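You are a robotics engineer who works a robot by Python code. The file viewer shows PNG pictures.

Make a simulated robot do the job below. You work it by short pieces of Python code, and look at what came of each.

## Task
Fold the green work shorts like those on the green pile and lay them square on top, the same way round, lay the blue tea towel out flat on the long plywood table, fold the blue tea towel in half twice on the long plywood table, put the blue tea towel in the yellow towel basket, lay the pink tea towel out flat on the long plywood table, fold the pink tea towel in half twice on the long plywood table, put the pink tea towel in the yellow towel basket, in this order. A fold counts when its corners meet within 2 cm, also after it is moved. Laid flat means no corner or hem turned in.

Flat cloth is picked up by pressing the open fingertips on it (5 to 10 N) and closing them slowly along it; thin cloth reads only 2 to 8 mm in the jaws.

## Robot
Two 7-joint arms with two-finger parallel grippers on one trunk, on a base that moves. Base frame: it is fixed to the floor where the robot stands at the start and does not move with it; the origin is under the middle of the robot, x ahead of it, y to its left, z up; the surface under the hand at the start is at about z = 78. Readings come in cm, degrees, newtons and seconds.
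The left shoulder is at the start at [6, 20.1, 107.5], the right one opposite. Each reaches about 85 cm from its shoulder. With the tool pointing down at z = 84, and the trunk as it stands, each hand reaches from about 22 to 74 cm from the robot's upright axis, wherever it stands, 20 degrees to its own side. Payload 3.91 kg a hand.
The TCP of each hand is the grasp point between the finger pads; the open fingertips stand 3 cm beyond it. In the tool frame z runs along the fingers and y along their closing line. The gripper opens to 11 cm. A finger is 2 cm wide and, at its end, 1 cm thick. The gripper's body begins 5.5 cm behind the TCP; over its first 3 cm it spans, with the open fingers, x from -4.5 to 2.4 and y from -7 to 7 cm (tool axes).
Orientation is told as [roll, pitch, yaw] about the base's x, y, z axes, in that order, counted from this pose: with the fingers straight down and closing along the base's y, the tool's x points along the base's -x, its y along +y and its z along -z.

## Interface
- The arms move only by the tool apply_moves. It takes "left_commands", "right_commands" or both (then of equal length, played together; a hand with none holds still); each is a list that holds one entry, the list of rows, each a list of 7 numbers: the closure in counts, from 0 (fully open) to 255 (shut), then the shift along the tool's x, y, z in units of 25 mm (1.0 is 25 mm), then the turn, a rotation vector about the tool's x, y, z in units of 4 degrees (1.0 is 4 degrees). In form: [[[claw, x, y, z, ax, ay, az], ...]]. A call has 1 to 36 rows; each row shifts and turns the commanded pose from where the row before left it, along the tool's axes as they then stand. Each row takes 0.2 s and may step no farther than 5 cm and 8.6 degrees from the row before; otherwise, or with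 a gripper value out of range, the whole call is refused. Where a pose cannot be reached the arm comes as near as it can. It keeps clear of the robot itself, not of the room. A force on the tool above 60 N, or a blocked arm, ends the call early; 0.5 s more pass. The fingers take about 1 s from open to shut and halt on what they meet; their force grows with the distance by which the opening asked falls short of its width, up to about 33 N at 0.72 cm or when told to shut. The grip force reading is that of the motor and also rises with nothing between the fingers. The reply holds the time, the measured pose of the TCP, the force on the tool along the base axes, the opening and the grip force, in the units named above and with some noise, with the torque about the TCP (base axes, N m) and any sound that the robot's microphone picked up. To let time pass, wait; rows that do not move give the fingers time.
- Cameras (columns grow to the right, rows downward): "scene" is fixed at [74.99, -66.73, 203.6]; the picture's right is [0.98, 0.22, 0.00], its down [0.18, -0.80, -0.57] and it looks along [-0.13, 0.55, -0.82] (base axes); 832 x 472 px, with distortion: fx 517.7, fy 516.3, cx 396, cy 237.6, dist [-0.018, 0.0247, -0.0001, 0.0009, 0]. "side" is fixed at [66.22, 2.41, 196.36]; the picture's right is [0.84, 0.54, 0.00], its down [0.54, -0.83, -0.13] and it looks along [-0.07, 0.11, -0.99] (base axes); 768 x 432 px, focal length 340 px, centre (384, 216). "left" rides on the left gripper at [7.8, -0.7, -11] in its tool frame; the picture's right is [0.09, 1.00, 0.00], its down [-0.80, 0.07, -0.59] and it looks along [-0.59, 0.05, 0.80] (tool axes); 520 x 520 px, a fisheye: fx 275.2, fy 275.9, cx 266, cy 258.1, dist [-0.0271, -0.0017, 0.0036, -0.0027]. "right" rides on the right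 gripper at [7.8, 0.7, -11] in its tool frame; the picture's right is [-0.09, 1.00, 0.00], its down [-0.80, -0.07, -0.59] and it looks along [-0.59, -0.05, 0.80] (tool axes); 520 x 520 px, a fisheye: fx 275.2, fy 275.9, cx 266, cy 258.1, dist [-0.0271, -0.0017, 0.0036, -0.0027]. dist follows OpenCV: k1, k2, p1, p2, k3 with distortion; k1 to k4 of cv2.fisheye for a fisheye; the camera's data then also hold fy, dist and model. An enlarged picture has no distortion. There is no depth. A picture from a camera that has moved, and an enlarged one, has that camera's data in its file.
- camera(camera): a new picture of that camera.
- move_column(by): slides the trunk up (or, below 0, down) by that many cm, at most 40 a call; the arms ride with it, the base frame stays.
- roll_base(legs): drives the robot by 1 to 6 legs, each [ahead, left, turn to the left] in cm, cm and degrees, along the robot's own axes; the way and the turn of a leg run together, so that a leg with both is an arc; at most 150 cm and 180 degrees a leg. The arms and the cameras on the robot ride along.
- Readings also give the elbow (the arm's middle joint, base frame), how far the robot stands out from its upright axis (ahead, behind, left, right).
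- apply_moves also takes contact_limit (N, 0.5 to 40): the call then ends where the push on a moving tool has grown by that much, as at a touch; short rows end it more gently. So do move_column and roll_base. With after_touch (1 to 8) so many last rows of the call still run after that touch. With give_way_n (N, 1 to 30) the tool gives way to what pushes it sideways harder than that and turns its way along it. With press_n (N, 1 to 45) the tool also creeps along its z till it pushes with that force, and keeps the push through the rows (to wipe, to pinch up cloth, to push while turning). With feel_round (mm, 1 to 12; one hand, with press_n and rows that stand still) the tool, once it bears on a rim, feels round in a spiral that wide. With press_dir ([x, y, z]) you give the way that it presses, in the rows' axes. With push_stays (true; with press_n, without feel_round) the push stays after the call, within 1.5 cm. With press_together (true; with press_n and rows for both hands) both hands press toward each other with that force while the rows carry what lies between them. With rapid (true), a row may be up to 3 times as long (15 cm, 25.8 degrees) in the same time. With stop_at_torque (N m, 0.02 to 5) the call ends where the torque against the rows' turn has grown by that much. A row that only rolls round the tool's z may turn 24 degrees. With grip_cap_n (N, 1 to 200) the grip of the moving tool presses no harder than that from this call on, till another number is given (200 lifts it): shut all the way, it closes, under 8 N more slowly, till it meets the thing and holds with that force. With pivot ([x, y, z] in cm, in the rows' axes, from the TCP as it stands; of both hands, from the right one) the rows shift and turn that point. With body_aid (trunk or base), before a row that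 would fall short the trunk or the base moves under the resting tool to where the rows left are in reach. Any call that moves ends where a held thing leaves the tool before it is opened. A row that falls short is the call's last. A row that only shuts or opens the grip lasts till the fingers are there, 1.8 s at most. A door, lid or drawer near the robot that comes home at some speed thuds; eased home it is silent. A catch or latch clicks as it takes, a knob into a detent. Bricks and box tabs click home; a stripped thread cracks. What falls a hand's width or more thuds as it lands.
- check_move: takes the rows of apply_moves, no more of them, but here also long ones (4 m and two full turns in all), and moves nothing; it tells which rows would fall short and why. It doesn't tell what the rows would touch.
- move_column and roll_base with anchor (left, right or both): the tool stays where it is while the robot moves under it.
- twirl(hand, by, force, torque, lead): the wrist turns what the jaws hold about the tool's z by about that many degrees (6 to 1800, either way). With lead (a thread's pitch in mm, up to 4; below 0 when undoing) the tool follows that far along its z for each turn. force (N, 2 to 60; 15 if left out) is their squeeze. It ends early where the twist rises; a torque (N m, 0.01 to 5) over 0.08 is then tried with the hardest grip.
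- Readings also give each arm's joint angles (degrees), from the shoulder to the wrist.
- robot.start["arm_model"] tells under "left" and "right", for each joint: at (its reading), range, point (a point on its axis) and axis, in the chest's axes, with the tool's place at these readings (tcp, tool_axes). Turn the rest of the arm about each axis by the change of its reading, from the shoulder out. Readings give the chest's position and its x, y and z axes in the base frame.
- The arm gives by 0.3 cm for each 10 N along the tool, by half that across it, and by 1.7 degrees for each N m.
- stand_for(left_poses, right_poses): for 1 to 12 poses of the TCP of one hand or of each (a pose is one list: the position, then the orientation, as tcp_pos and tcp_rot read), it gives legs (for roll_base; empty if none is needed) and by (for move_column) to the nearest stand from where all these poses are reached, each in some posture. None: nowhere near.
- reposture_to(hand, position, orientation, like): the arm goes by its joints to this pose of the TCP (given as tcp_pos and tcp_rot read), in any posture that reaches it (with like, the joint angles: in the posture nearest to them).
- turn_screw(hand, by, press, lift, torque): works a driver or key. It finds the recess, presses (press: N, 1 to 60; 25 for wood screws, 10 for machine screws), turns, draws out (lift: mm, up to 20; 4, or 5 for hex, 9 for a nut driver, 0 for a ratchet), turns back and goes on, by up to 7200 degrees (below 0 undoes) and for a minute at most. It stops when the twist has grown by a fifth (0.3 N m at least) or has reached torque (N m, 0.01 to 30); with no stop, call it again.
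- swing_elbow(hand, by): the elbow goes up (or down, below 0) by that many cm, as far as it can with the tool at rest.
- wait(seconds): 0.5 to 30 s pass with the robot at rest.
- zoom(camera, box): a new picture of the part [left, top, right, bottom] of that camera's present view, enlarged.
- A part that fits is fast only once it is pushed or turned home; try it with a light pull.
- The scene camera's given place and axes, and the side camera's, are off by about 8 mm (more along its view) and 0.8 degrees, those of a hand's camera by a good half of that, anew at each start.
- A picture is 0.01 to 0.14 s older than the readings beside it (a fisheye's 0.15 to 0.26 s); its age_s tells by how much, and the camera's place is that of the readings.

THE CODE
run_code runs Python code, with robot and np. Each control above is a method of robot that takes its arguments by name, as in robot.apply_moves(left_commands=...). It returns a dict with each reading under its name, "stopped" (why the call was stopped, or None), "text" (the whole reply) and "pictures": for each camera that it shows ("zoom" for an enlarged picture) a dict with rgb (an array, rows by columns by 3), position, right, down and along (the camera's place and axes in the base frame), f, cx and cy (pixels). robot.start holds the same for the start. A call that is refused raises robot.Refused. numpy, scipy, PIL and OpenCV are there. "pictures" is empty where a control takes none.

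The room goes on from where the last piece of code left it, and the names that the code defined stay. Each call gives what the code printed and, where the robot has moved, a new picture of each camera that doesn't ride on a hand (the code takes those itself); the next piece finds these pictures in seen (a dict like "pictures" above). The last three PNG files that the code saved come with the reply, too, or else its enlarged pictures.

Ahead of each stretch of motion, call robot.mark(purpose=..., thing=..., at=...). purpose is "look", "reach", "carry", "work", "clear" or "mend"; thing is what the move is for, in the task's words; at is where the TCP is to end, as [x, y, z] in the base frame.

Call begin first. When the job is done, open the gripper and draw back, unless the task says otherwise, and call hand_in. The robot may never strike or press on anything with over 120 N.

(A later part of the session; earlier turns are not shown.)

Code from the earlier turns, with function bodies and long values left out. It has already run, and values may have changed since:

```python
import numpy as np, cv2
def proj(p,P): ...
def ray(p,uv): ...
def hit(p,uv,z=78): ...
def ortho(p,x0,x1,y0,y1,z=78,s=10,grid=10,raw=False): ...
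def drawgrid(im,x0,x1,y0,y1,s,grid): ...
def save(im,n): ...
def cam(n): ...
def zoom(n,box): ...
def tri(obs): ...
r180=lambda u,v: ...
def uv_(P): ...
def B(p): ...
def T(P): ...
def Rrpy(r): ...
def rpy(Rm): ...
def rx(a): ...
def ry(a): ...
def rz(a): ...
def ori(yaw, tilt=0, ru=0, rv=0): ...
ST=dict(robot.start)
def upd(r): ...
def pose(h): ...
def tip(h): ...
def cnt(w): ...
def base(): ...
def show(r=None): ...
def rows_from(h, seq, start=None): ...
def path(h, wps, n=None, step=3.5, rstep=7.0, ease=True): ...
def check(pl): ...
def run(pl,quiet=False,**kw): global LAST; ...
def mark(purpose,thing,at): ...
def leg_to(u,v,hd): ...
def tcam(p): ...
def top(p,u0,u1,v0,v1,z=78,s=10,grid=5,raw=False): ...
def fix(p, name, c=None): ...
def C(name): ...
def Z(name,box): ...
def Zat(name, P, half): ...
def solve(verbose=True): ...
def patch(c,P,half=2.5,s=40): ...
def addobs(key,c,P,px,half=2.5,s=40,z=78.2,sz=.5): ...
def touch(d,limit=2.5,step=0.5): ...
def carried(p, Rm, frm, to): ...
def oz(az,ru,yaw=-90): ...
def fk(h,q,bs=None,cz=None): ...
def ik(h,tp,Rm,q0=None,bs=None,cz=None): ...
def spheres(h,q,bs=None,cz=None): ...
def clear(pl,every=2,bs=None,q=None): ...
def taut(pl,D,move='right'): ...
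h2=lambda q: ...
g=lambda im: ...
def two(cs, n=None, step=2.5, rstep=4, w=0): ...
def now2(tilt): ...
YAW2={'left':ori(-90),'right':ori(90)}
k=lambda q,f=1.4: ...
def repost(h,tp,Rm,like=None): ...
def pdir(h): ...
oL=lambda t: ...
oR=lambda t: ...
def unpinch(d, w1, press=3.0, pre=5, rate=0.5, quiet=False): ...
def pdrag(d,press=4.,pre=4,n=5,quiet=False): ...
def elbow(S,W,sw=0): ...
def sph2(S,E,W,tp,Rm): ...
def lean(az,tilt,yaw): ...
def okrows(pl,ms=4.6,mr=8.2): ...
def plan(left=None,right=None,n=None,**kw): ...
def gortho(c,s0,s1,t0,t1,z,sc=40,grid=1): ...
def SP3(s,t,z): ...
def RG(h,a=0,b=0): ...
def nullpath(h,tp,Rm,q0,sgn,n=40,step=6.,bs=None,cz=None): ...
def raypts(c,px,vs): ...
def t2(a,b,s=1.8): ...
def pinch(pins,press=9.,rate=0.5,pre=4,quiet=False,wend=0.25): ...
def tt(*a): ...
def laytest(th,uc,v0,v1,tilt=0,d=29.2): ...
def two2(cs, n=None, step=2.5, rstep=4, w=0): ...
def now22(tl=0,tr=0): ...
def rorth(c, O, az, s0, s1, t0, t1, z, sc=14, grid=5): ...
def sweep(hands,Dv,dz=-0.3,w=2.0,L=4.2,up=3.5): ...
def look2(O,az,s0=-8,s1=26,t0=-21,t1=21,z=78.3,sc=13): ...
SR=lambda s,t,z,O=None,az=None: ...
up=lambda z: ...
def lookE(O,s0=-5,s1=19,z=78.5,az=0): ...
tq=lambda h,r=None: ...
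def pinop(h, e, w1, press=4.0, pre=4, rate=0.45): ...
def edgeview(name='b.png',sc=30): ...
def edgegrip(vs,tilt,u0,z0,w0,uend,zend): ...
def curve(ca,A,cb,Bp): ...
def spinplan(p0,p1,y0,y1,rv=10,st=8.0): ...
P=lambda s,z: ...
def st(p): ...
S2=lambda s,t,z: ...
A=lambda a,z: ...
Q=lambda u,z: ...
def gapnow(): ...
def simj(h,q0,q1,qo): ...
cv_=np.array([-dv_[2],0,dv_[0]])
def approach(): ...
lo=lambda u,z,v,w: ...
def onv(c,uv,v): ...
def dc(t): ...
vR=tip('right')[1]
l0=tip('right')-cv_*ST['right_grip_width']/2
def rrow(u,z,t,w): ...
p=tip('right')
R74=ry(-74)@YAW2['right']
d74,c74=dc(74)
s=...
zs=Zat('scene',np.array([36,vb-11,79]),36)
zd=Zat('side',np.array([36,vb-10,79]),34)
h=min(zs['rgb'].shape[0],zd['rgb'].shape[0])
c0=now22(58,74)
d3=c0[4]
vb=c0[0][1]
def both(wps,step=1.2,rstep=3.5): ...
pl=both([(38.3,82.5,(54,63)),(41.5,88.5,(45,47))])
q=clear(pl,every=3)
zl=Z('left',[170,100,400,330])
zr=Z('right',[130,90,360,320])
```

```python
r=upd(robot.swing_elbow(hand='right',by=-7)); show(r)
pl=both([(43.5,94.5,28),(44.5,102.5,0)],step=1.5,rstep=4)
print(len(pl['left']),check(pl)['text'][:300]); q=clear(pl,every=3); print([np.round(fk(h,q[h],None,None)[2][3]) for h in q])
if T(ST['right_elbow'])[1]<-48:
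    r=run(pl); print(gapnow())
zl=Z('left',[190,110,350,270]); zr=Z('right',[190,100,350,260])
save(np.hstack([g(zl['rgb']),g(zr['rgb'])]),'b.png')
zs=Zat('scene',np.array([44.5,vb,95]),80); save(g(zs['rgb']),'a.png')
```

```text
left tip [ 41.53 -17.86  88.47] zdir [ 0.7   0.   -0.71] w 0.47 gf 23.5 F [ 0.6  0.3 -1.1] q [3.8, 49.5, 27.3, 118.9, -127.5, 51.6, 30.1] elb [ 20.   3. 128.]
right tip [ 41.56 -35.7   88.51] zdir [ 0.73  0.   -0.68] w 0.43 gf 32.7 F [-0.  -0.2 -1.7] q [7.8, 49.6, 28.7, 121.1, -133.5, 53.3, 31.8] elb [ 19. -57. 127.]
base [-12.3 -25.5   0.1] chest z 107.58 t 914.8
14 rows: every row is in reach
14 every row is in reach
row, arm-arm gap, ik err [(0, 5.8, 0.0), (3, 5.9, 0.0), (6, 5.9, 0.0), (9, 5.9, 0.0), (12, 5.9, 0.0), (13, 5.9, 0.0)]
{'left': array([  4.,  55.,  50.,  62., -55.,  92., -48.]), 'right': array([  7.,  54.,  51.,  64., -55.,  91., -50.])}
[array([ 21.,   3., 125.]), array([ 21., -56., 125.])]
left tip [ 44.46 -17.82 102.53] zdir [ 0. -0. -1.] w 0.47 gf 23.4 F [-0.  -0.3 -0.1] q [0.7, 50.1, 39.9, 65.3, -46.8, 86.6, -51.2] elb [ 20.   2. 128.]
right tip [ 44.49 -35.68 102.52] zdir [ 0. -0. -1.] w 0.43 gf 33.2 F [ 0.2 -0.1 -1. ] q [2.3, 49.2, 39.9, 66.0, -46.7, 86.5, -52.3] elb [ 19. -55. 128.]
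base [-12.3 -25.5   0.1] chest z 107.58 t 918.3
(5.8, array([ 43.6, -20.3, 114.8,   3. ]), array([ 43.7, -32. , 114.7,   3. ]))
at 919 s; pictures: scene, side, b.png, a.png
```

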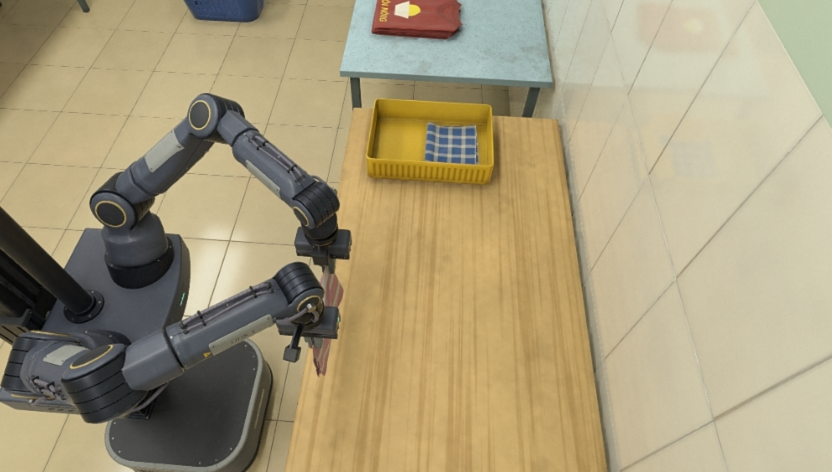

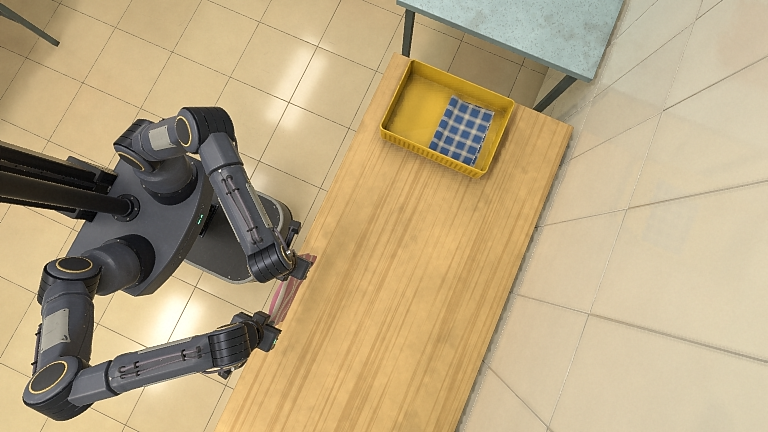

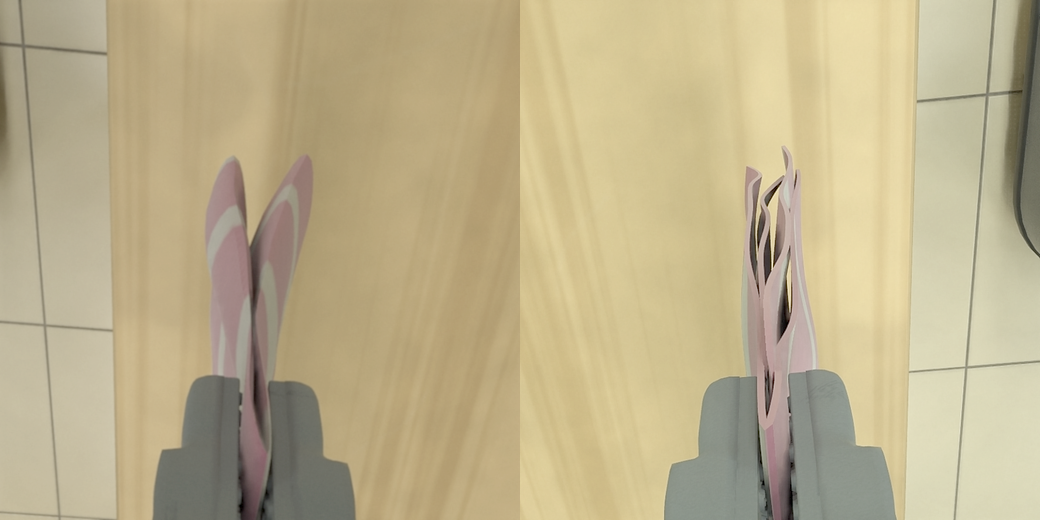

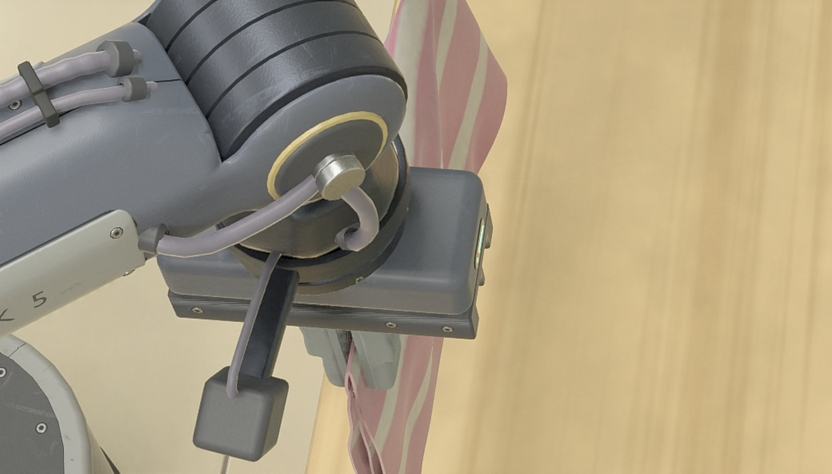

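```python
print(base(), now22()[0])
lay=[(50.5,101.5,-8),(50.3,94,-20),(51.2,91.8,-23),(53.5,90.2,-25),(58,85.6,-30),(63.2,80.8,-36)]
for ub in (8,12,15,18):
    off=base()[0]-ub
    w=[(u+off,z,t) for u,z,t in lay]
    pl=both(w,step=3.2,rstep=6)
    print('ub',ub,len(pl['left']),check(pl)['text'][:330]); q=clear(pl,every=5)
```

```text
[-12.31213446 -25.49211339   0.1       ] [ 44.47757369 -26.75001817 102.52500685]
15 rows: every row is in reach
ub 8 15 every row is in reach
row, arm-arm gap, ik err [(0, 5.9, 0.0), (5, 5.9, 0.0), (10, 5.9, 0.0), (14, 5.9, 0.0)]
{'left': array([ -6.,  97.,  28.,   8., -39., 115., -74.]), 'right': array([ -2.,  93.,  31.,  16., -43., 113., -73.])}
16 rows: every row is in reach
ub 12 16 every row is in reach
row, arm-arm gap, ik err [(0, 5.9, 0.0), (5, 5.9, 0.0), (10, 5.9, 0.0), (15, 5.9, 0.0)]
{'left': array([  1.,  85.,  32.,  40., -39., 102., -62.]), 'right': array([  4.,  83.,  31.,  43., -39., 101., -63.])}
17 rows: every row is in reach
ub 15 17 every row is in reach
row, arm-arm gap, ik err [(0, 5.9, 0.0), (5, 5.9, 0.0), (10, 5.9, 0.0), (15, 5.9, 0.0), (16, 5.9, 0.0)]
{'left': array([  4.,  80.,  31.,  53., -38.,  96., -57.]), 'right': array([  7.,  78.,  30.,  55., -38.,  95., -59.])}
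19 rows: every row is in reach
ub 18 19 every row is in reach
row, arm-arm gap, ik err [(0, 5.9, 0.0), (5, 5.9, 0.0), (10, 5.9, 0.0), (15, 5.9, 0.0), (18, 5.9, 0.0)]
{'left': array([  6.,  76.,  31.,  64., -37.,  91., -54.]), 'right': array([  8.,  74.,  30.,  66., -37.,  90., -56.])}
at 919 s; pictures: scene, side
```

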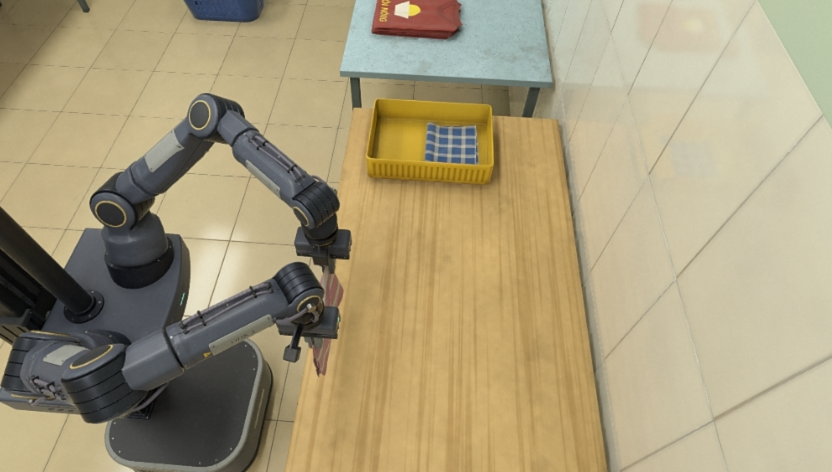

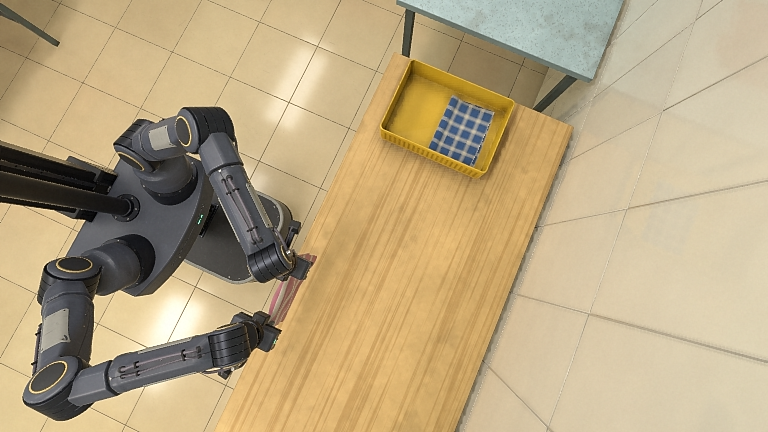

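```python
b0=base(); leg=leg_to(13.0,b0[1]+72.5,0.0); print(leg)
mark('carry','pink tea towel',[69.8,54.7,105.5])
r=upd(robot.roll_base(legs=[leg])); show(r)
cl=C('left');cr=C('right')
save(np.hstack([g(cl['rgb']),g(cr['rgb'])]),'b.png')
O3=np.array([0,45.,0])
save(np.hstack([rorth(cl,O3,0,42,90,0,20,78.4,sc=16,grid=2),rorth(cr,O3,0,42,90,-20,0,78.4,sc=16,grid=2),rorth(cl,O3,0,42,90,0,20,86.2,sc=16,grid=2),rorth(cr,O3,0,42,90,-20,0,86.2,sc=16,grid=2)]),'a.png')
```

```text
[25.375396221430275, 72.47789259167703, -0.09999999999999964]
left tip [ 69.65  54.63 102.53] zdir [ 0. -0. -1.] w 0.47 gf 23.6 F [-0.5 -0.3 -0.4] q [0.8, 50.0, 39.9, 65.5, -46.8, 86.5, -51.2] elb [ 45.  74. 128.]
right tip [ 69.8   36.79 102.52] zdir [ 0.  0. -1.] w 0.43 gf 33.1 F [ 0.1 -0.2 -0.5] q [2.4, 49.1, 39.9, 66.2, -46.7, 86.4, -52.2] elb [ 45.  18. 128.]
base [13.1 46.3  0.2] chest z 107.58 t 923.5
at 925 s; pictures: scene, side, b.png, a.png
```

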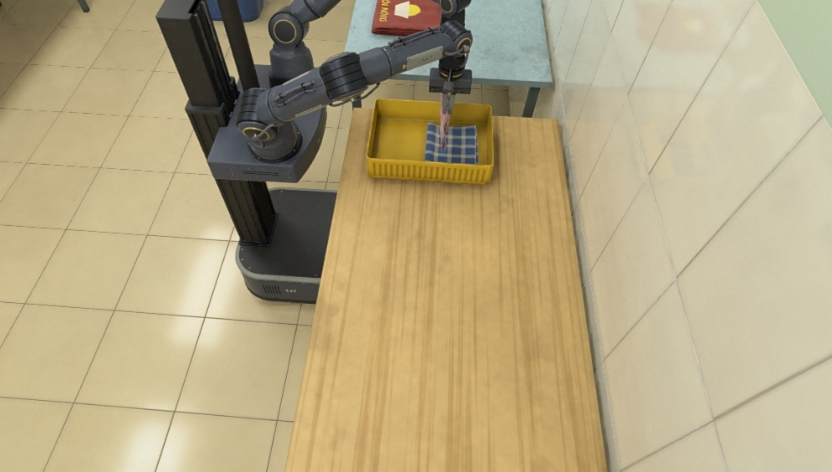

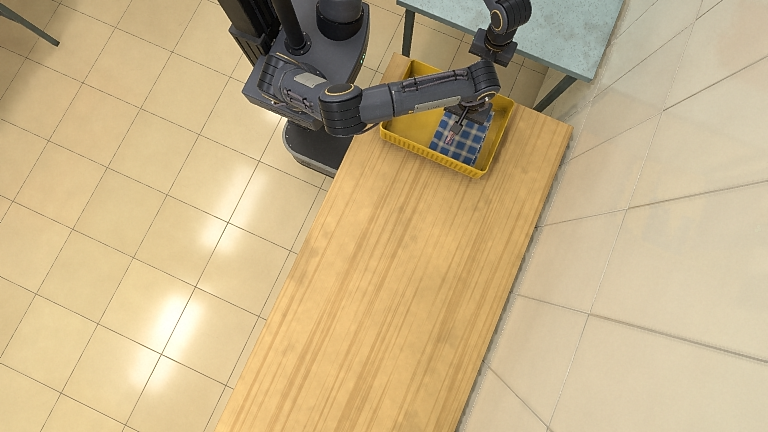

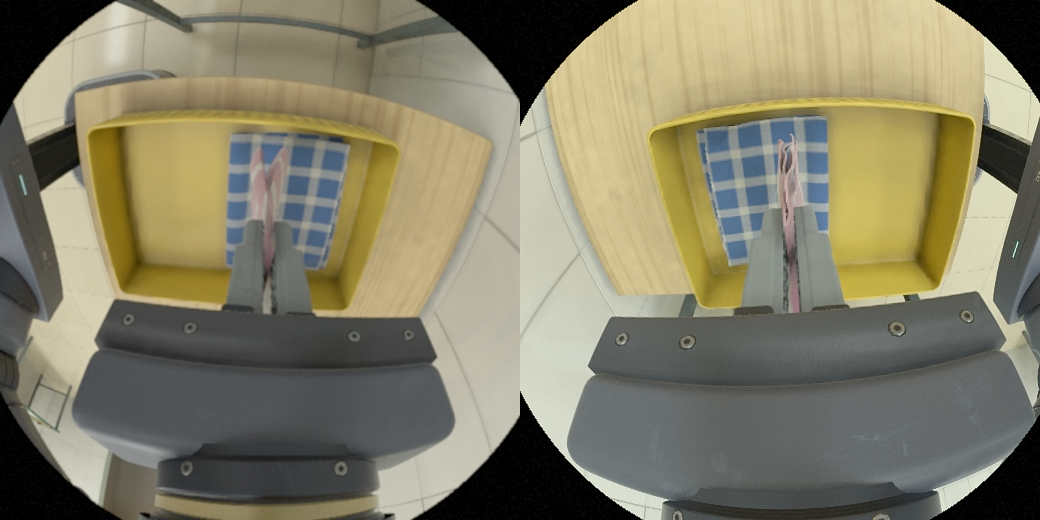

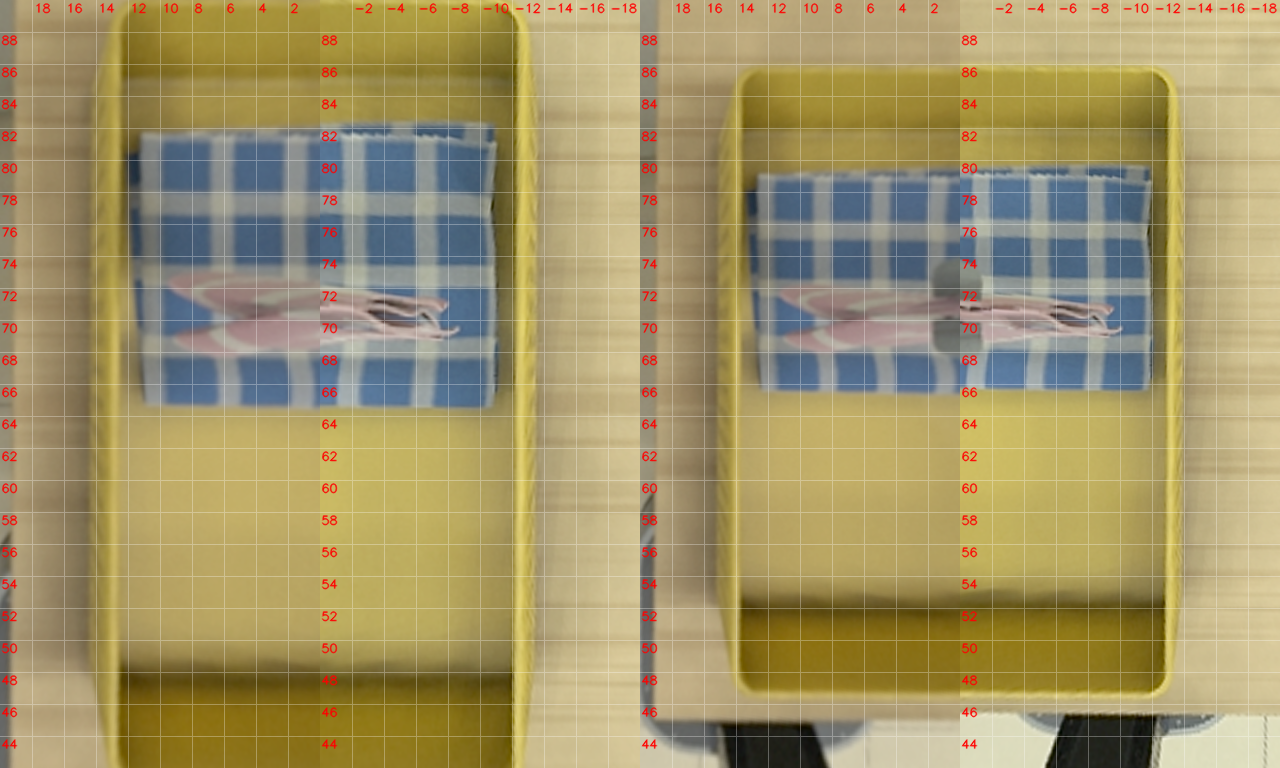

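```python
vb=45.75; d3=17.87
pl=both([(57,101.8,-6),(52.4,99.0,-14),(51.5,93.6,-22)],step=1.8,rstep=4)
print(len(pl['left']),check(pl)['text'][:300]); q=clear(pl,every=4)
mark('carry','pink tea towel',[65,vb+9,83])
r=run(pl)
zl=Z('left',[190,90,410,310]); zr=Z('right',[120,80,340,300])
save(np.hstack([g(zl['rgb']),g(zr['rgb'])]),'b.png')
zs=Zat('scene',np.array([55,vb,84]),70); save(g(zs['rgb']),'a.png')
```

```text
16 rows: every row is in reach
16 every row is in reach
row, arm-arm gap, ik err [(0, 5.9, 0.0), (4, 5.9, 0.0), (8, 5.9, 0.0), (12, 5.9, 0.0), (15, 5.9, 0.0)]
{'left': array([  9.,  48.,  40.,  96., -35.,  81., -41.]), 'right': array([ 11.,  46.,  40.,  97., -35.,  80., -42.])}
left tip [51.44 54.75 93.6 ] zdir [-0.37 -0.   -0.93] w 0.47 gf 23.2 F [-0.7 -1.   0.1] q [9.2, 46.8, 40.4, 97.0, -34.3, 79.7, -40.8] elb [ 44.  78. 128.]
right tip [51.47 36.8  93.59] zdir [-0.37  0.   -0.93] w 0.43 gf 33.4 F [ 0.8 -0.3 -0.2] q [10.9, 45.6, 40.3, 97.9, -34.5, 79.5, -41.9] elb [ 43.  14. 128.]
base [13.1 46.3  0.2] chest z 107.65 t 929.1
at 930 s; pictures: scene, side, b.png, a.png
```

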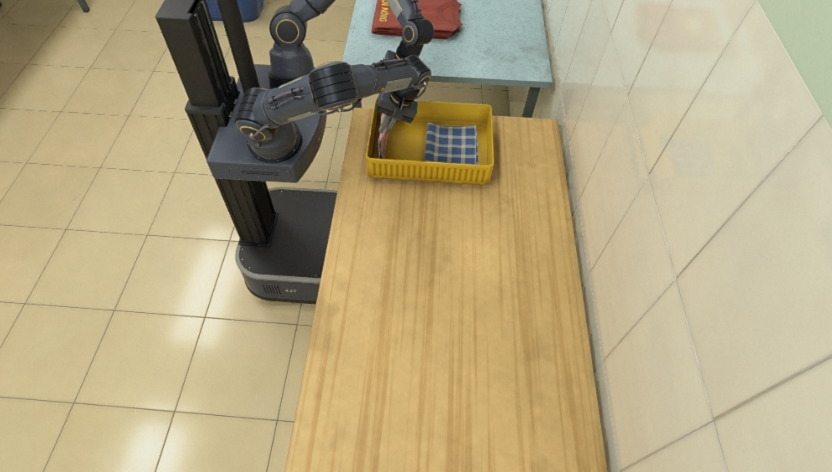

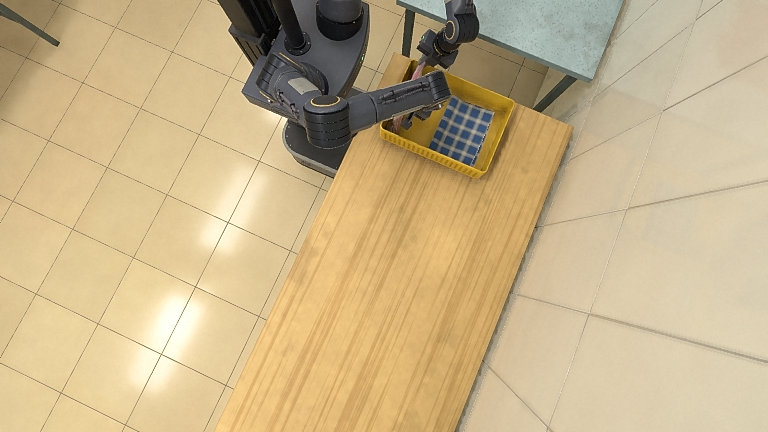

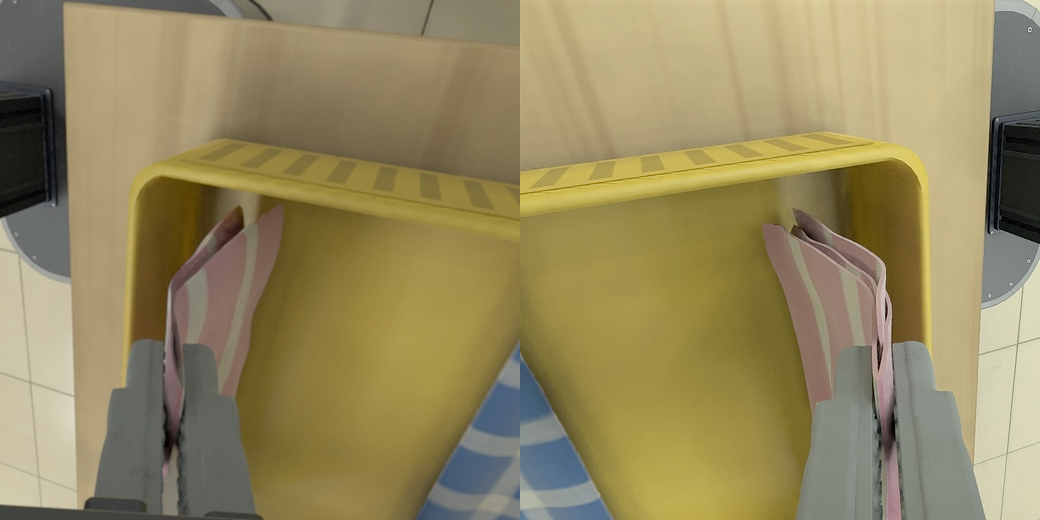

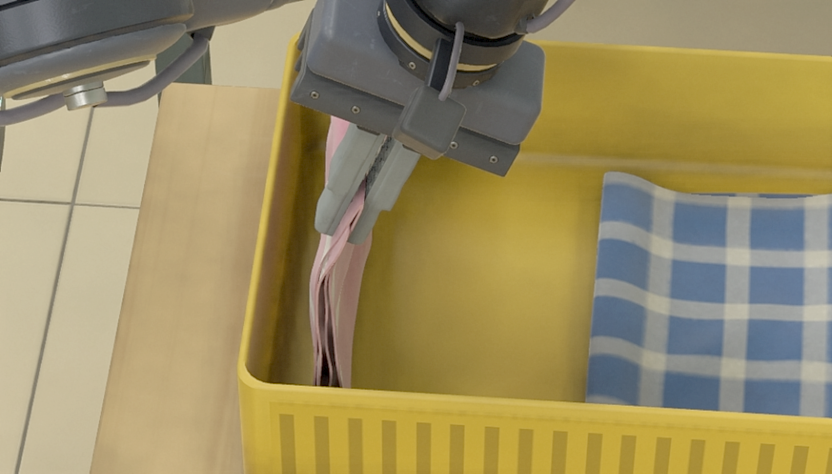

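```python
pl=both([(51.2,92.0,-24),(52.6,90.8,-25),(55.6,88.9,-27)],step=1.0,rstep=3)
print(len(pl['left']),check(pl)['text'][:300])
r=run(pl)
zl=Z('left',[190,90,390,290]); zr=Z('right',[140,80,340,280])
save(np.hstack([g(zl['rgb']),g(zr['rgb'])]),'b.png')
zs=Zat('scene',np.array([55,vb,84]),70); save(g(zs['rgb']),'a.png')
```

```text
10 rows: every row is in reach
10 every row is in reach
left tip [55.7  54.71 88.91] zdir [-0.46 -0.   -0.89] w 0.47 gf 23.2 F [-0.8 -1.2  0. ] q [8.2, 58.7, 36.8, 83.7, -36.9, 84.5, -45.3] elb [ 48.  76. 123.]
right tip [55.67 36.85 88.9 ] zdir [-0.46  0.   -0.89] w 0.43 gf 32.4 F [ 0.7 -0.4 -0.1] q [9.2, 57.4, 35.6, 84.6, -36.2, 84.1, -46.8] elb [ 48.  16. 123.]
base [13.2 46.3  0.2] chest z 107.62 t 932.1
at 932 s; pictures: scene, side, b.png, a.png
```

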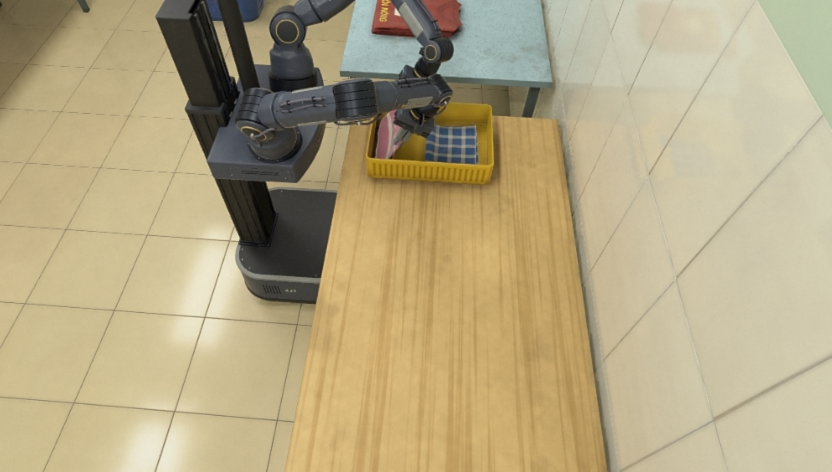

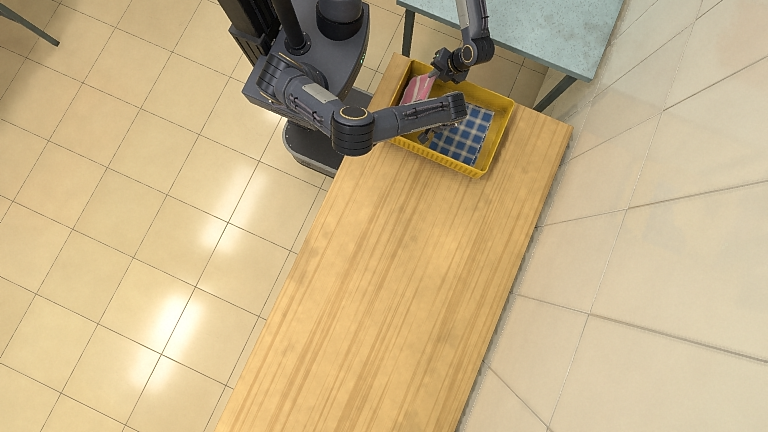

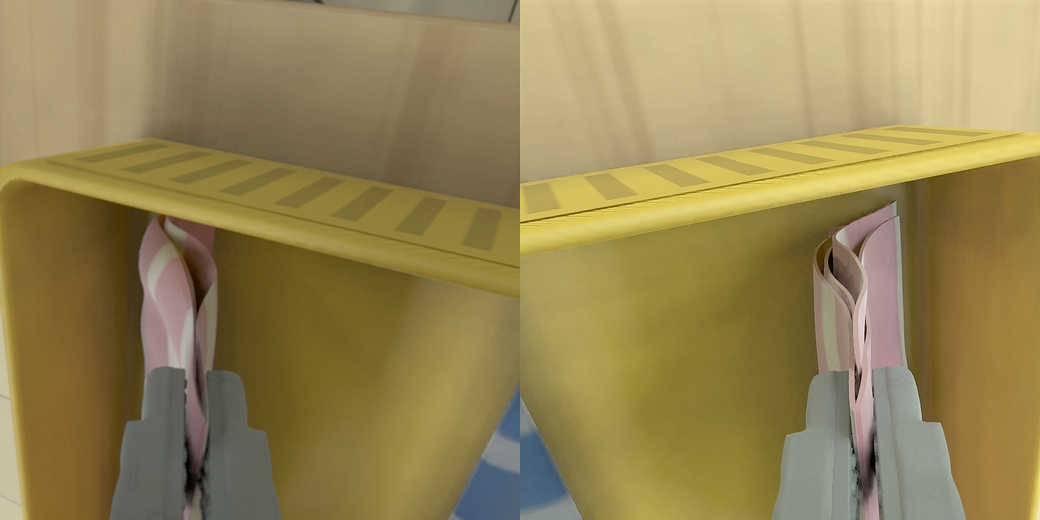

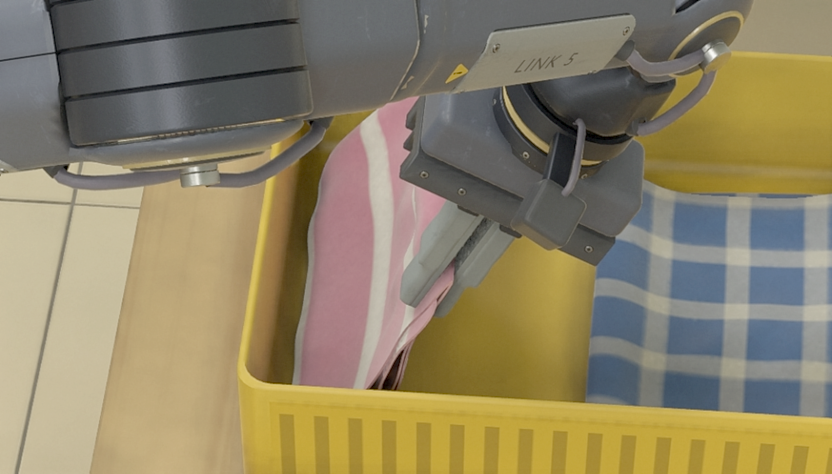

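```python
zl=Z('left',[220,160,300,240]); zr=Z('right',[235,145,315,225])
save(np.hstack([g(zl['rgb']),g(zr['rgb'])]),'b.png')
zd=Zat('side',np.array([52,54,81]),30); save(g(zd['rgb']),'a.png')
zs=Zat('scene',np.array([51,52,82]),36); save(g(zs['rgb']),'c.png')
```

```text
at 932 s; pictures: b.png, a.png, c.png
```

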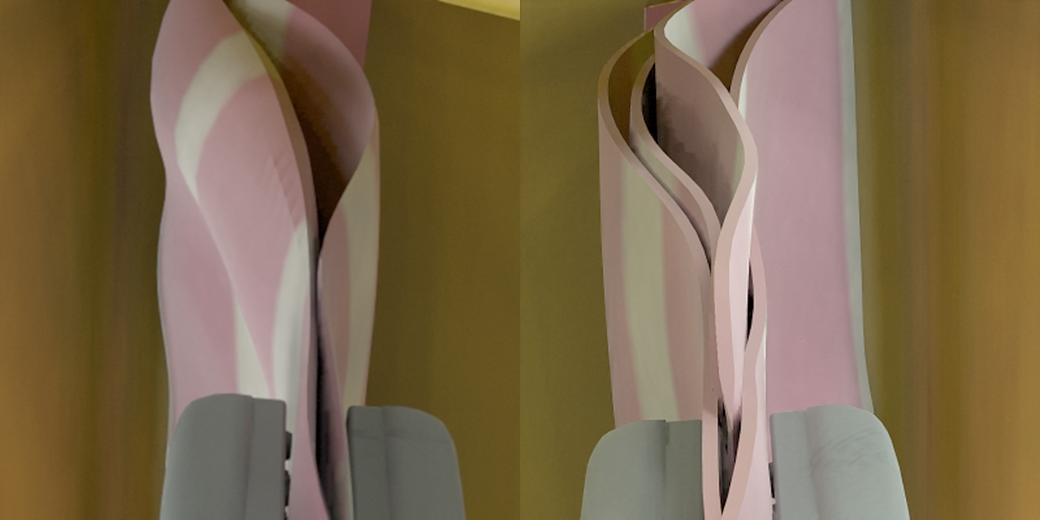

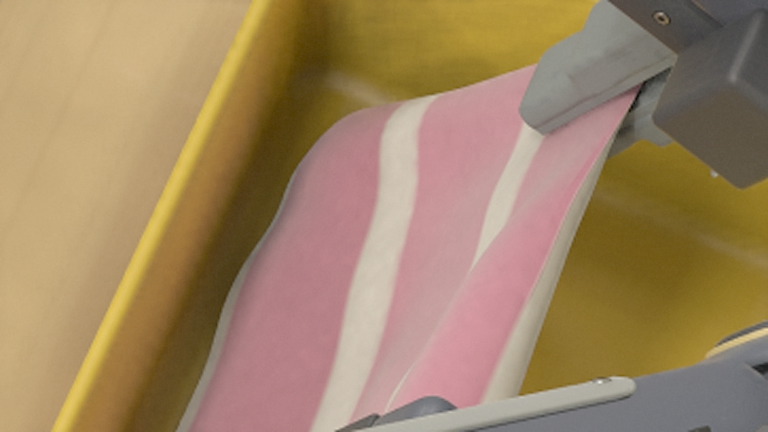

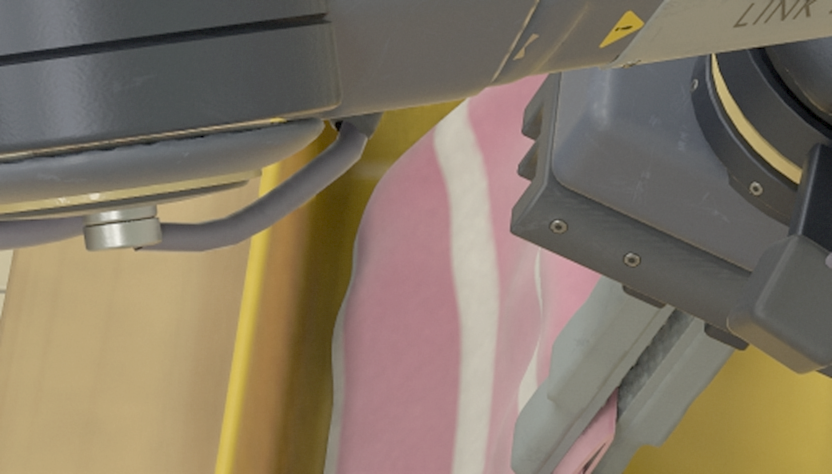

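```python
pl=both([(53.3,92.0,-24),(54.5,96.3,-17),(66,98.0,2),(77.5,96.3,22)],step=1.8,rstep=3.5)
print(len(pl['left']),check(pl)['text'][:300]); q=clear(pl,every=4)
mark('mend','pink tea towel',[76.4,vb+9,99])
r=run(pl)
zl=Z('left',[130,90,350,310]); zr=Z('right',[180,80,400,300])
save(np.hstack([g(zl['rgb']),g(zr['rgb'])]),'b.png')
zs=Zat('scene',np.array([72,vb,84]),60); save(g(zs['rgb']),'a.png')
cl=C('left');cr=C('right')
save(np.hstack([rorth(cl,O3,0,60,88,0,16,78.8,sc=26,grid=2),rorth(cr,O3,0,60,88,-16,0,78.8,sc=26,grid=2)]),'c.png')
```

```text
20 rows: every row is in reach
20 every row is in reach
row, arm-arm gap, ik err [(0, 5.9, 0.0), (4, 5.9, 0.0), (8, 5.9, 0.0), (12, 5.9, 0.0), (16, 5.9, 0.0), (19, 5.9, 0.0)]
{'left': array([  2.,  53.,  33.,  73., -63.,  59., -43.]), 'right': array([  3.,  52.,  32.,  74., -62.,  58., -44.])}
left tip [77.49 54.54 96.34] zdir [ 0.38  0.   -0.93] w 0.47 gf 22.2 F [-0.3  0.5 -1.1] q [2.0, 52.4, 33.8, 74.8, -64.4, 58.7, -41.3] elb [ 46.  74. 127.]
right tip [77.45 36.87 96.25] zdir [ 0.38  0.   -0.93] w 0.43 gf 32.9 F [-0.5 -0.1 -0.8] q [3.5, 50.9, 32.9, 76.3, -63.2, 57.1, -42.4] elb [ 46.  17. 127.]
base [13.2 46.3  0.2] chest z 107.68 t 936.6
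at 937 s; pictures: scene, side, b.png, a.png, c.png
```

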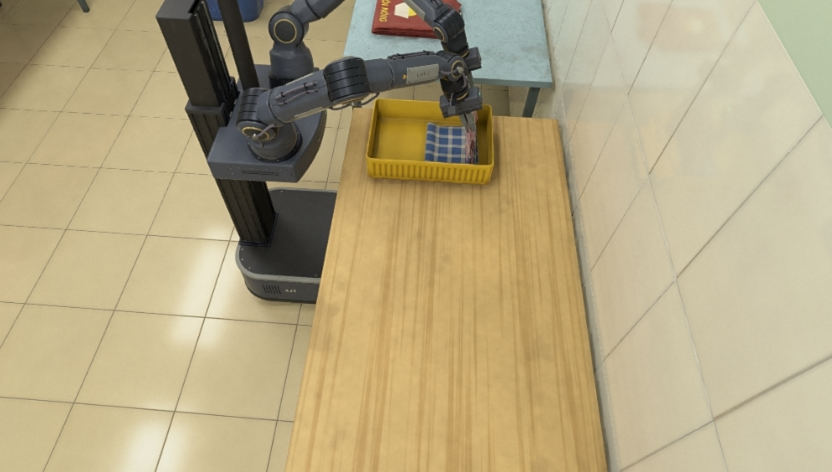

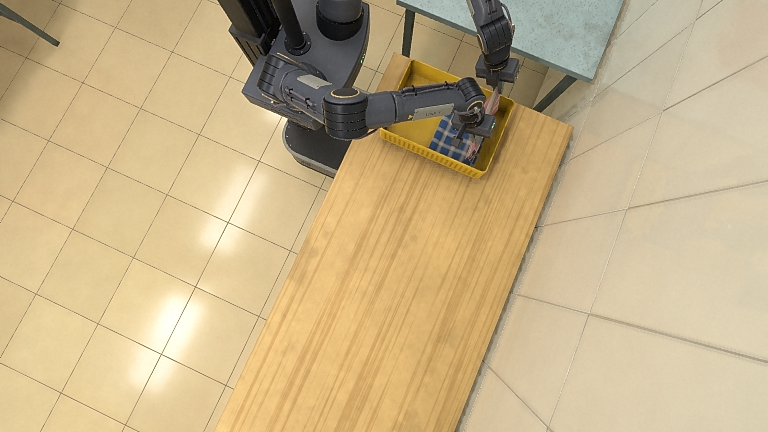

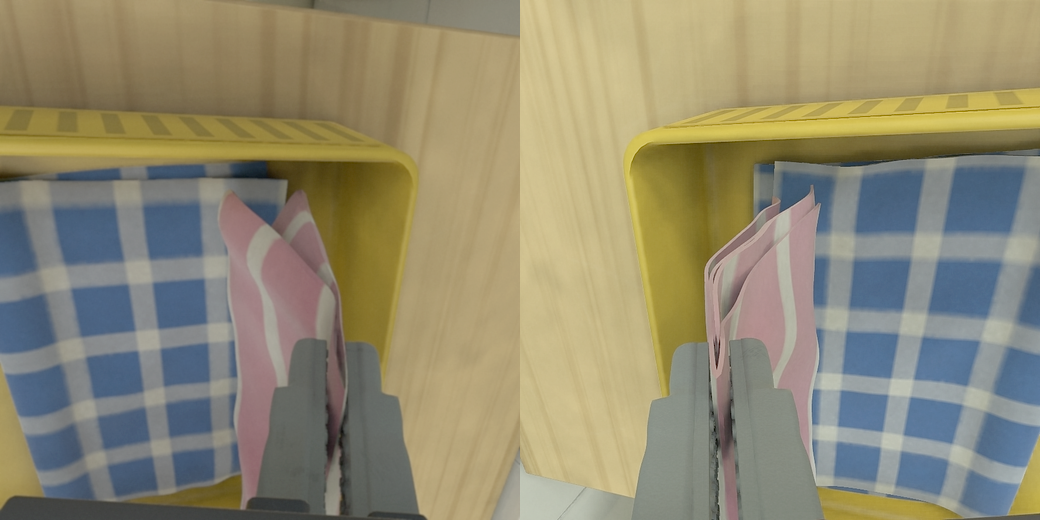

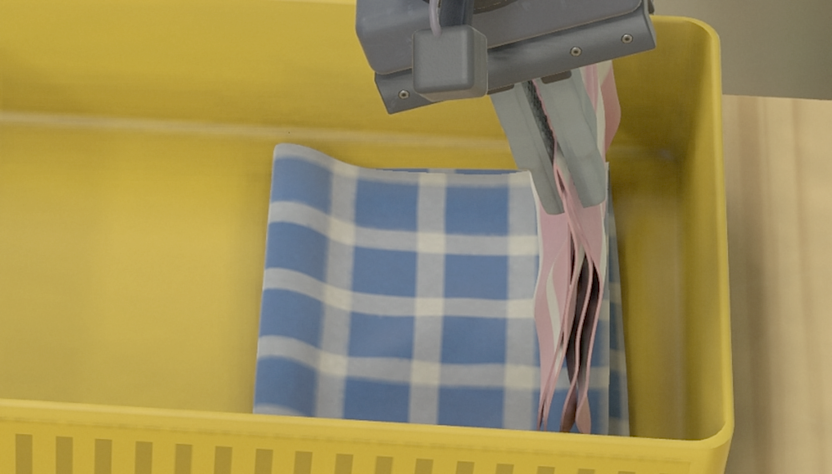

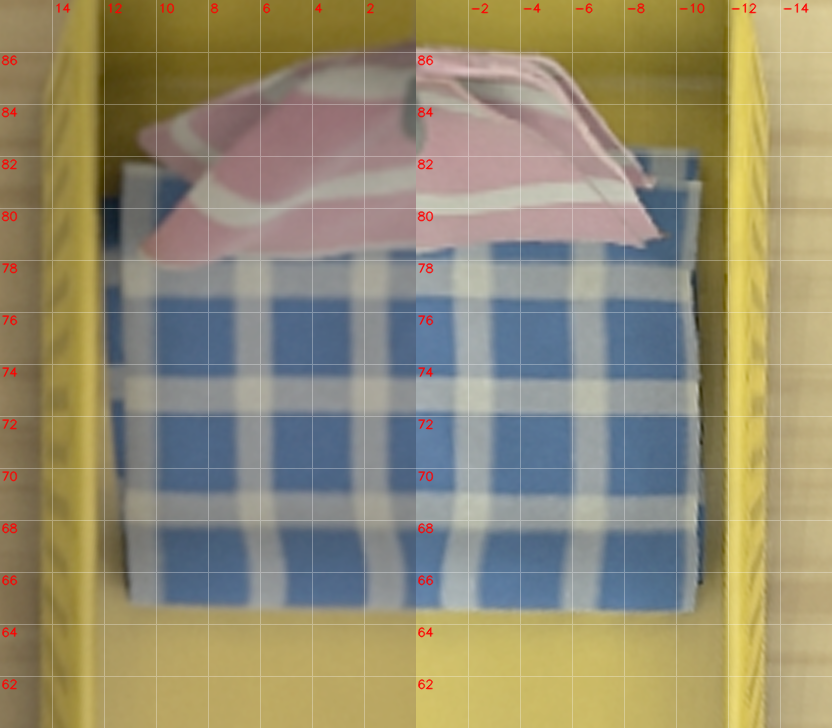

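```python
pl=both([(78.2,93.2,25),(76.9,91.7,26),(74.6,90.5,27),(72.6,89.3,29)],step=1.0,rstep=3)
print(len(pl['left']),check(pl)['text'][:300])
mark('carry','pink tea towel',[63,vb+9,85])
r=run(pl)
zl=Z('left',[170,110,350,290]); zr=Z('right',[180,100,360,280])
save(np.hstack([g(zl['rgb']),g(zr['rgb'])]),'b.png')
zs=Zat('scene',np.array([74,vb,83]),50); save(g(zs['rgb']),'a.png')
zd=Zat('side',np.array([76,vb,82]),50); save(g(zd['rgb']),'c.png')
```

```text
13 rows: every row is in reach
13 every row is in reach
left tip [72.6  54.7  89.35] zdir [ 0.48 -0.01 -0.88] w 0.43 gf 22.8 F [ 0.2  0.2 -0.7] q [0.9, 49.4, 23.9, 96.2, -82.7, 40.4, -15.4] elb [ 45.  74. 128.]
right tip [72.58 36.74 89.32] zdir [ 0.48 -0.   -0.88] w 0.43 gf 33.1 F [ 0.2  0.3 -0.8] q [2.9, 48.6, 24.4, 97.1, -83.3, 40.5, -15.7] elb [ 45.  17. 128.]
base [13.2 46.3  0.2] chest z 107.61 t 940.1
at 940 s; pictures: scene, side, b.png, a.png, c.png
```

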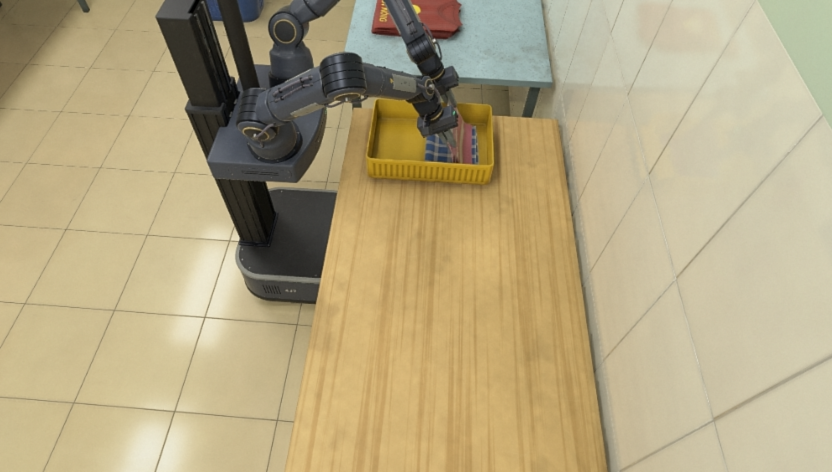

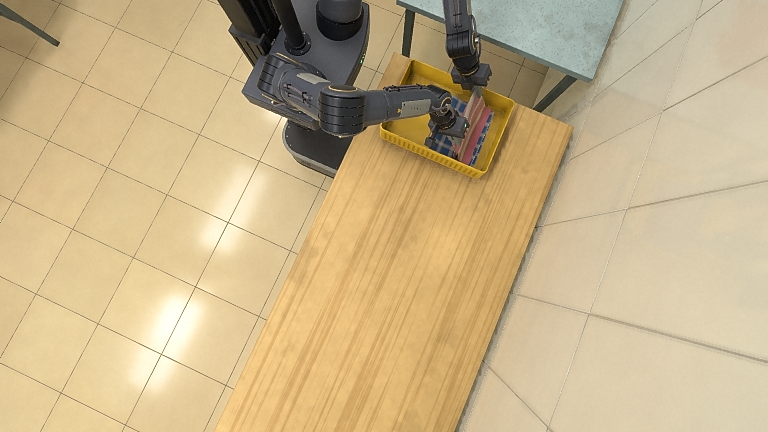

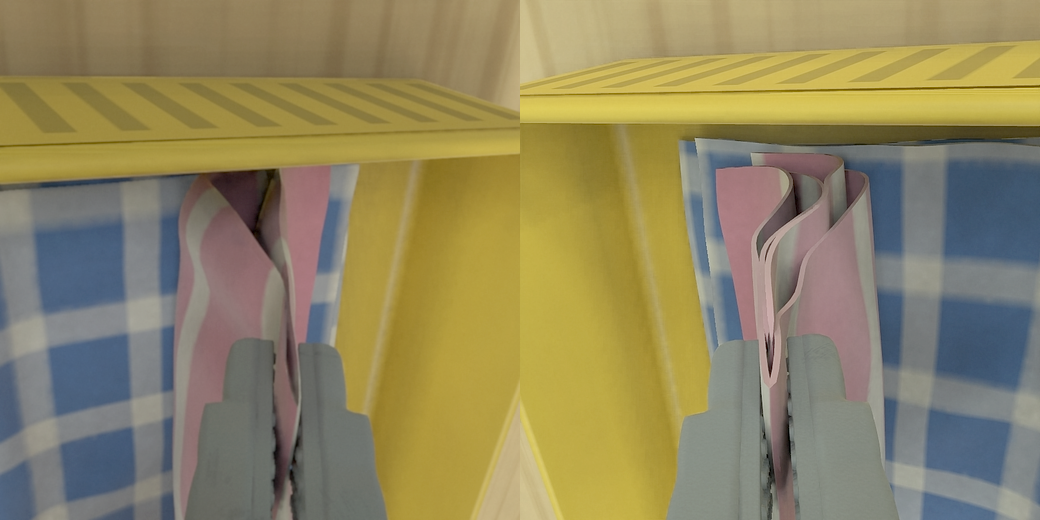

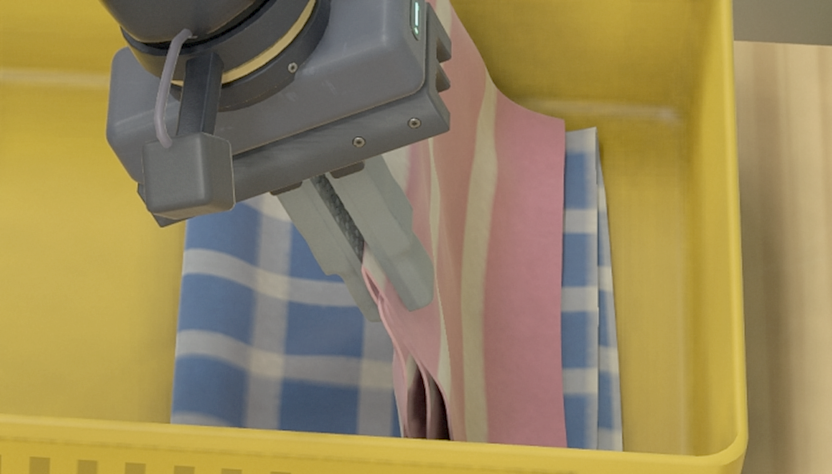

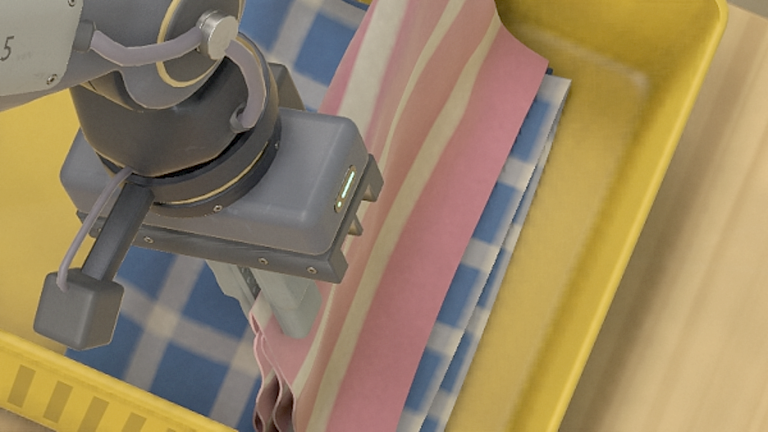

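```python
pl=both([(68.3,85.6,35),(64.5,82.6,42)],step=1.0,rstep=2.5)
print(len(pl['left']),check(pl)['text'][:300]); q=clear(pl,every=4)
r=run(pl); print(gapnow())
zl=Z('left',[190,110,420,340]); zr=Z('right',[110,100,340,330])
save(np.hstack([g(zl['rgb']),g(zr['rgb'])]),'b.png')
zs=Zat('scene',np.array([72,vb,81]),50); save(g(zs['rgb']),'a.png')
zd=Zat('side',np.array([74,vb,81]),56); save(g(zd['rgb']),'c.png')
```

```text
13 rows: every row is in reach
13 every row is in reach
row, arm-arm gap, ik err [(0, 6.0, 0.0), (4, 5.9, 0.0), (8, 5.9, 0.0), (12, 5.9, 0.0)]
{'left': array([   6.,   58.,   25.,  119., -135.,   54.,   35.]), 'right': array([   9.,   58.,   26.,  120., -137.,   55.,   34.])}
left tip [64.45 54.65 82.56] zdir [ 0.67  0.   -0.74] w 0.43 gf 22.8 F [ 0.7  0.6 -0.7] q [1.0, 56.4, 19.8, 120.2, -135.7, 51.8, 39.8] elb [ 47.  73. 125.]
right tip [64.5  36.89 82.61] zdir [ 0.67  0.   -0.74] w 0.43 gf 33.4 F [ 0.3 -0.  -1.2] q [4.3, 55.8, 21.0, 121.3, -137.6, 52.3, 39.5] elb [ 47.  18. 125.]
base [13.2 46.3  0.2] chest z 107.61 t 943.4
(5.7, array([56. , 51.6, 91.7,  3. ]), array([56. , 39.9, 91.7,  3. ]))
at 943 s; pictures: scene, side, b.png, a.png, c.png
```

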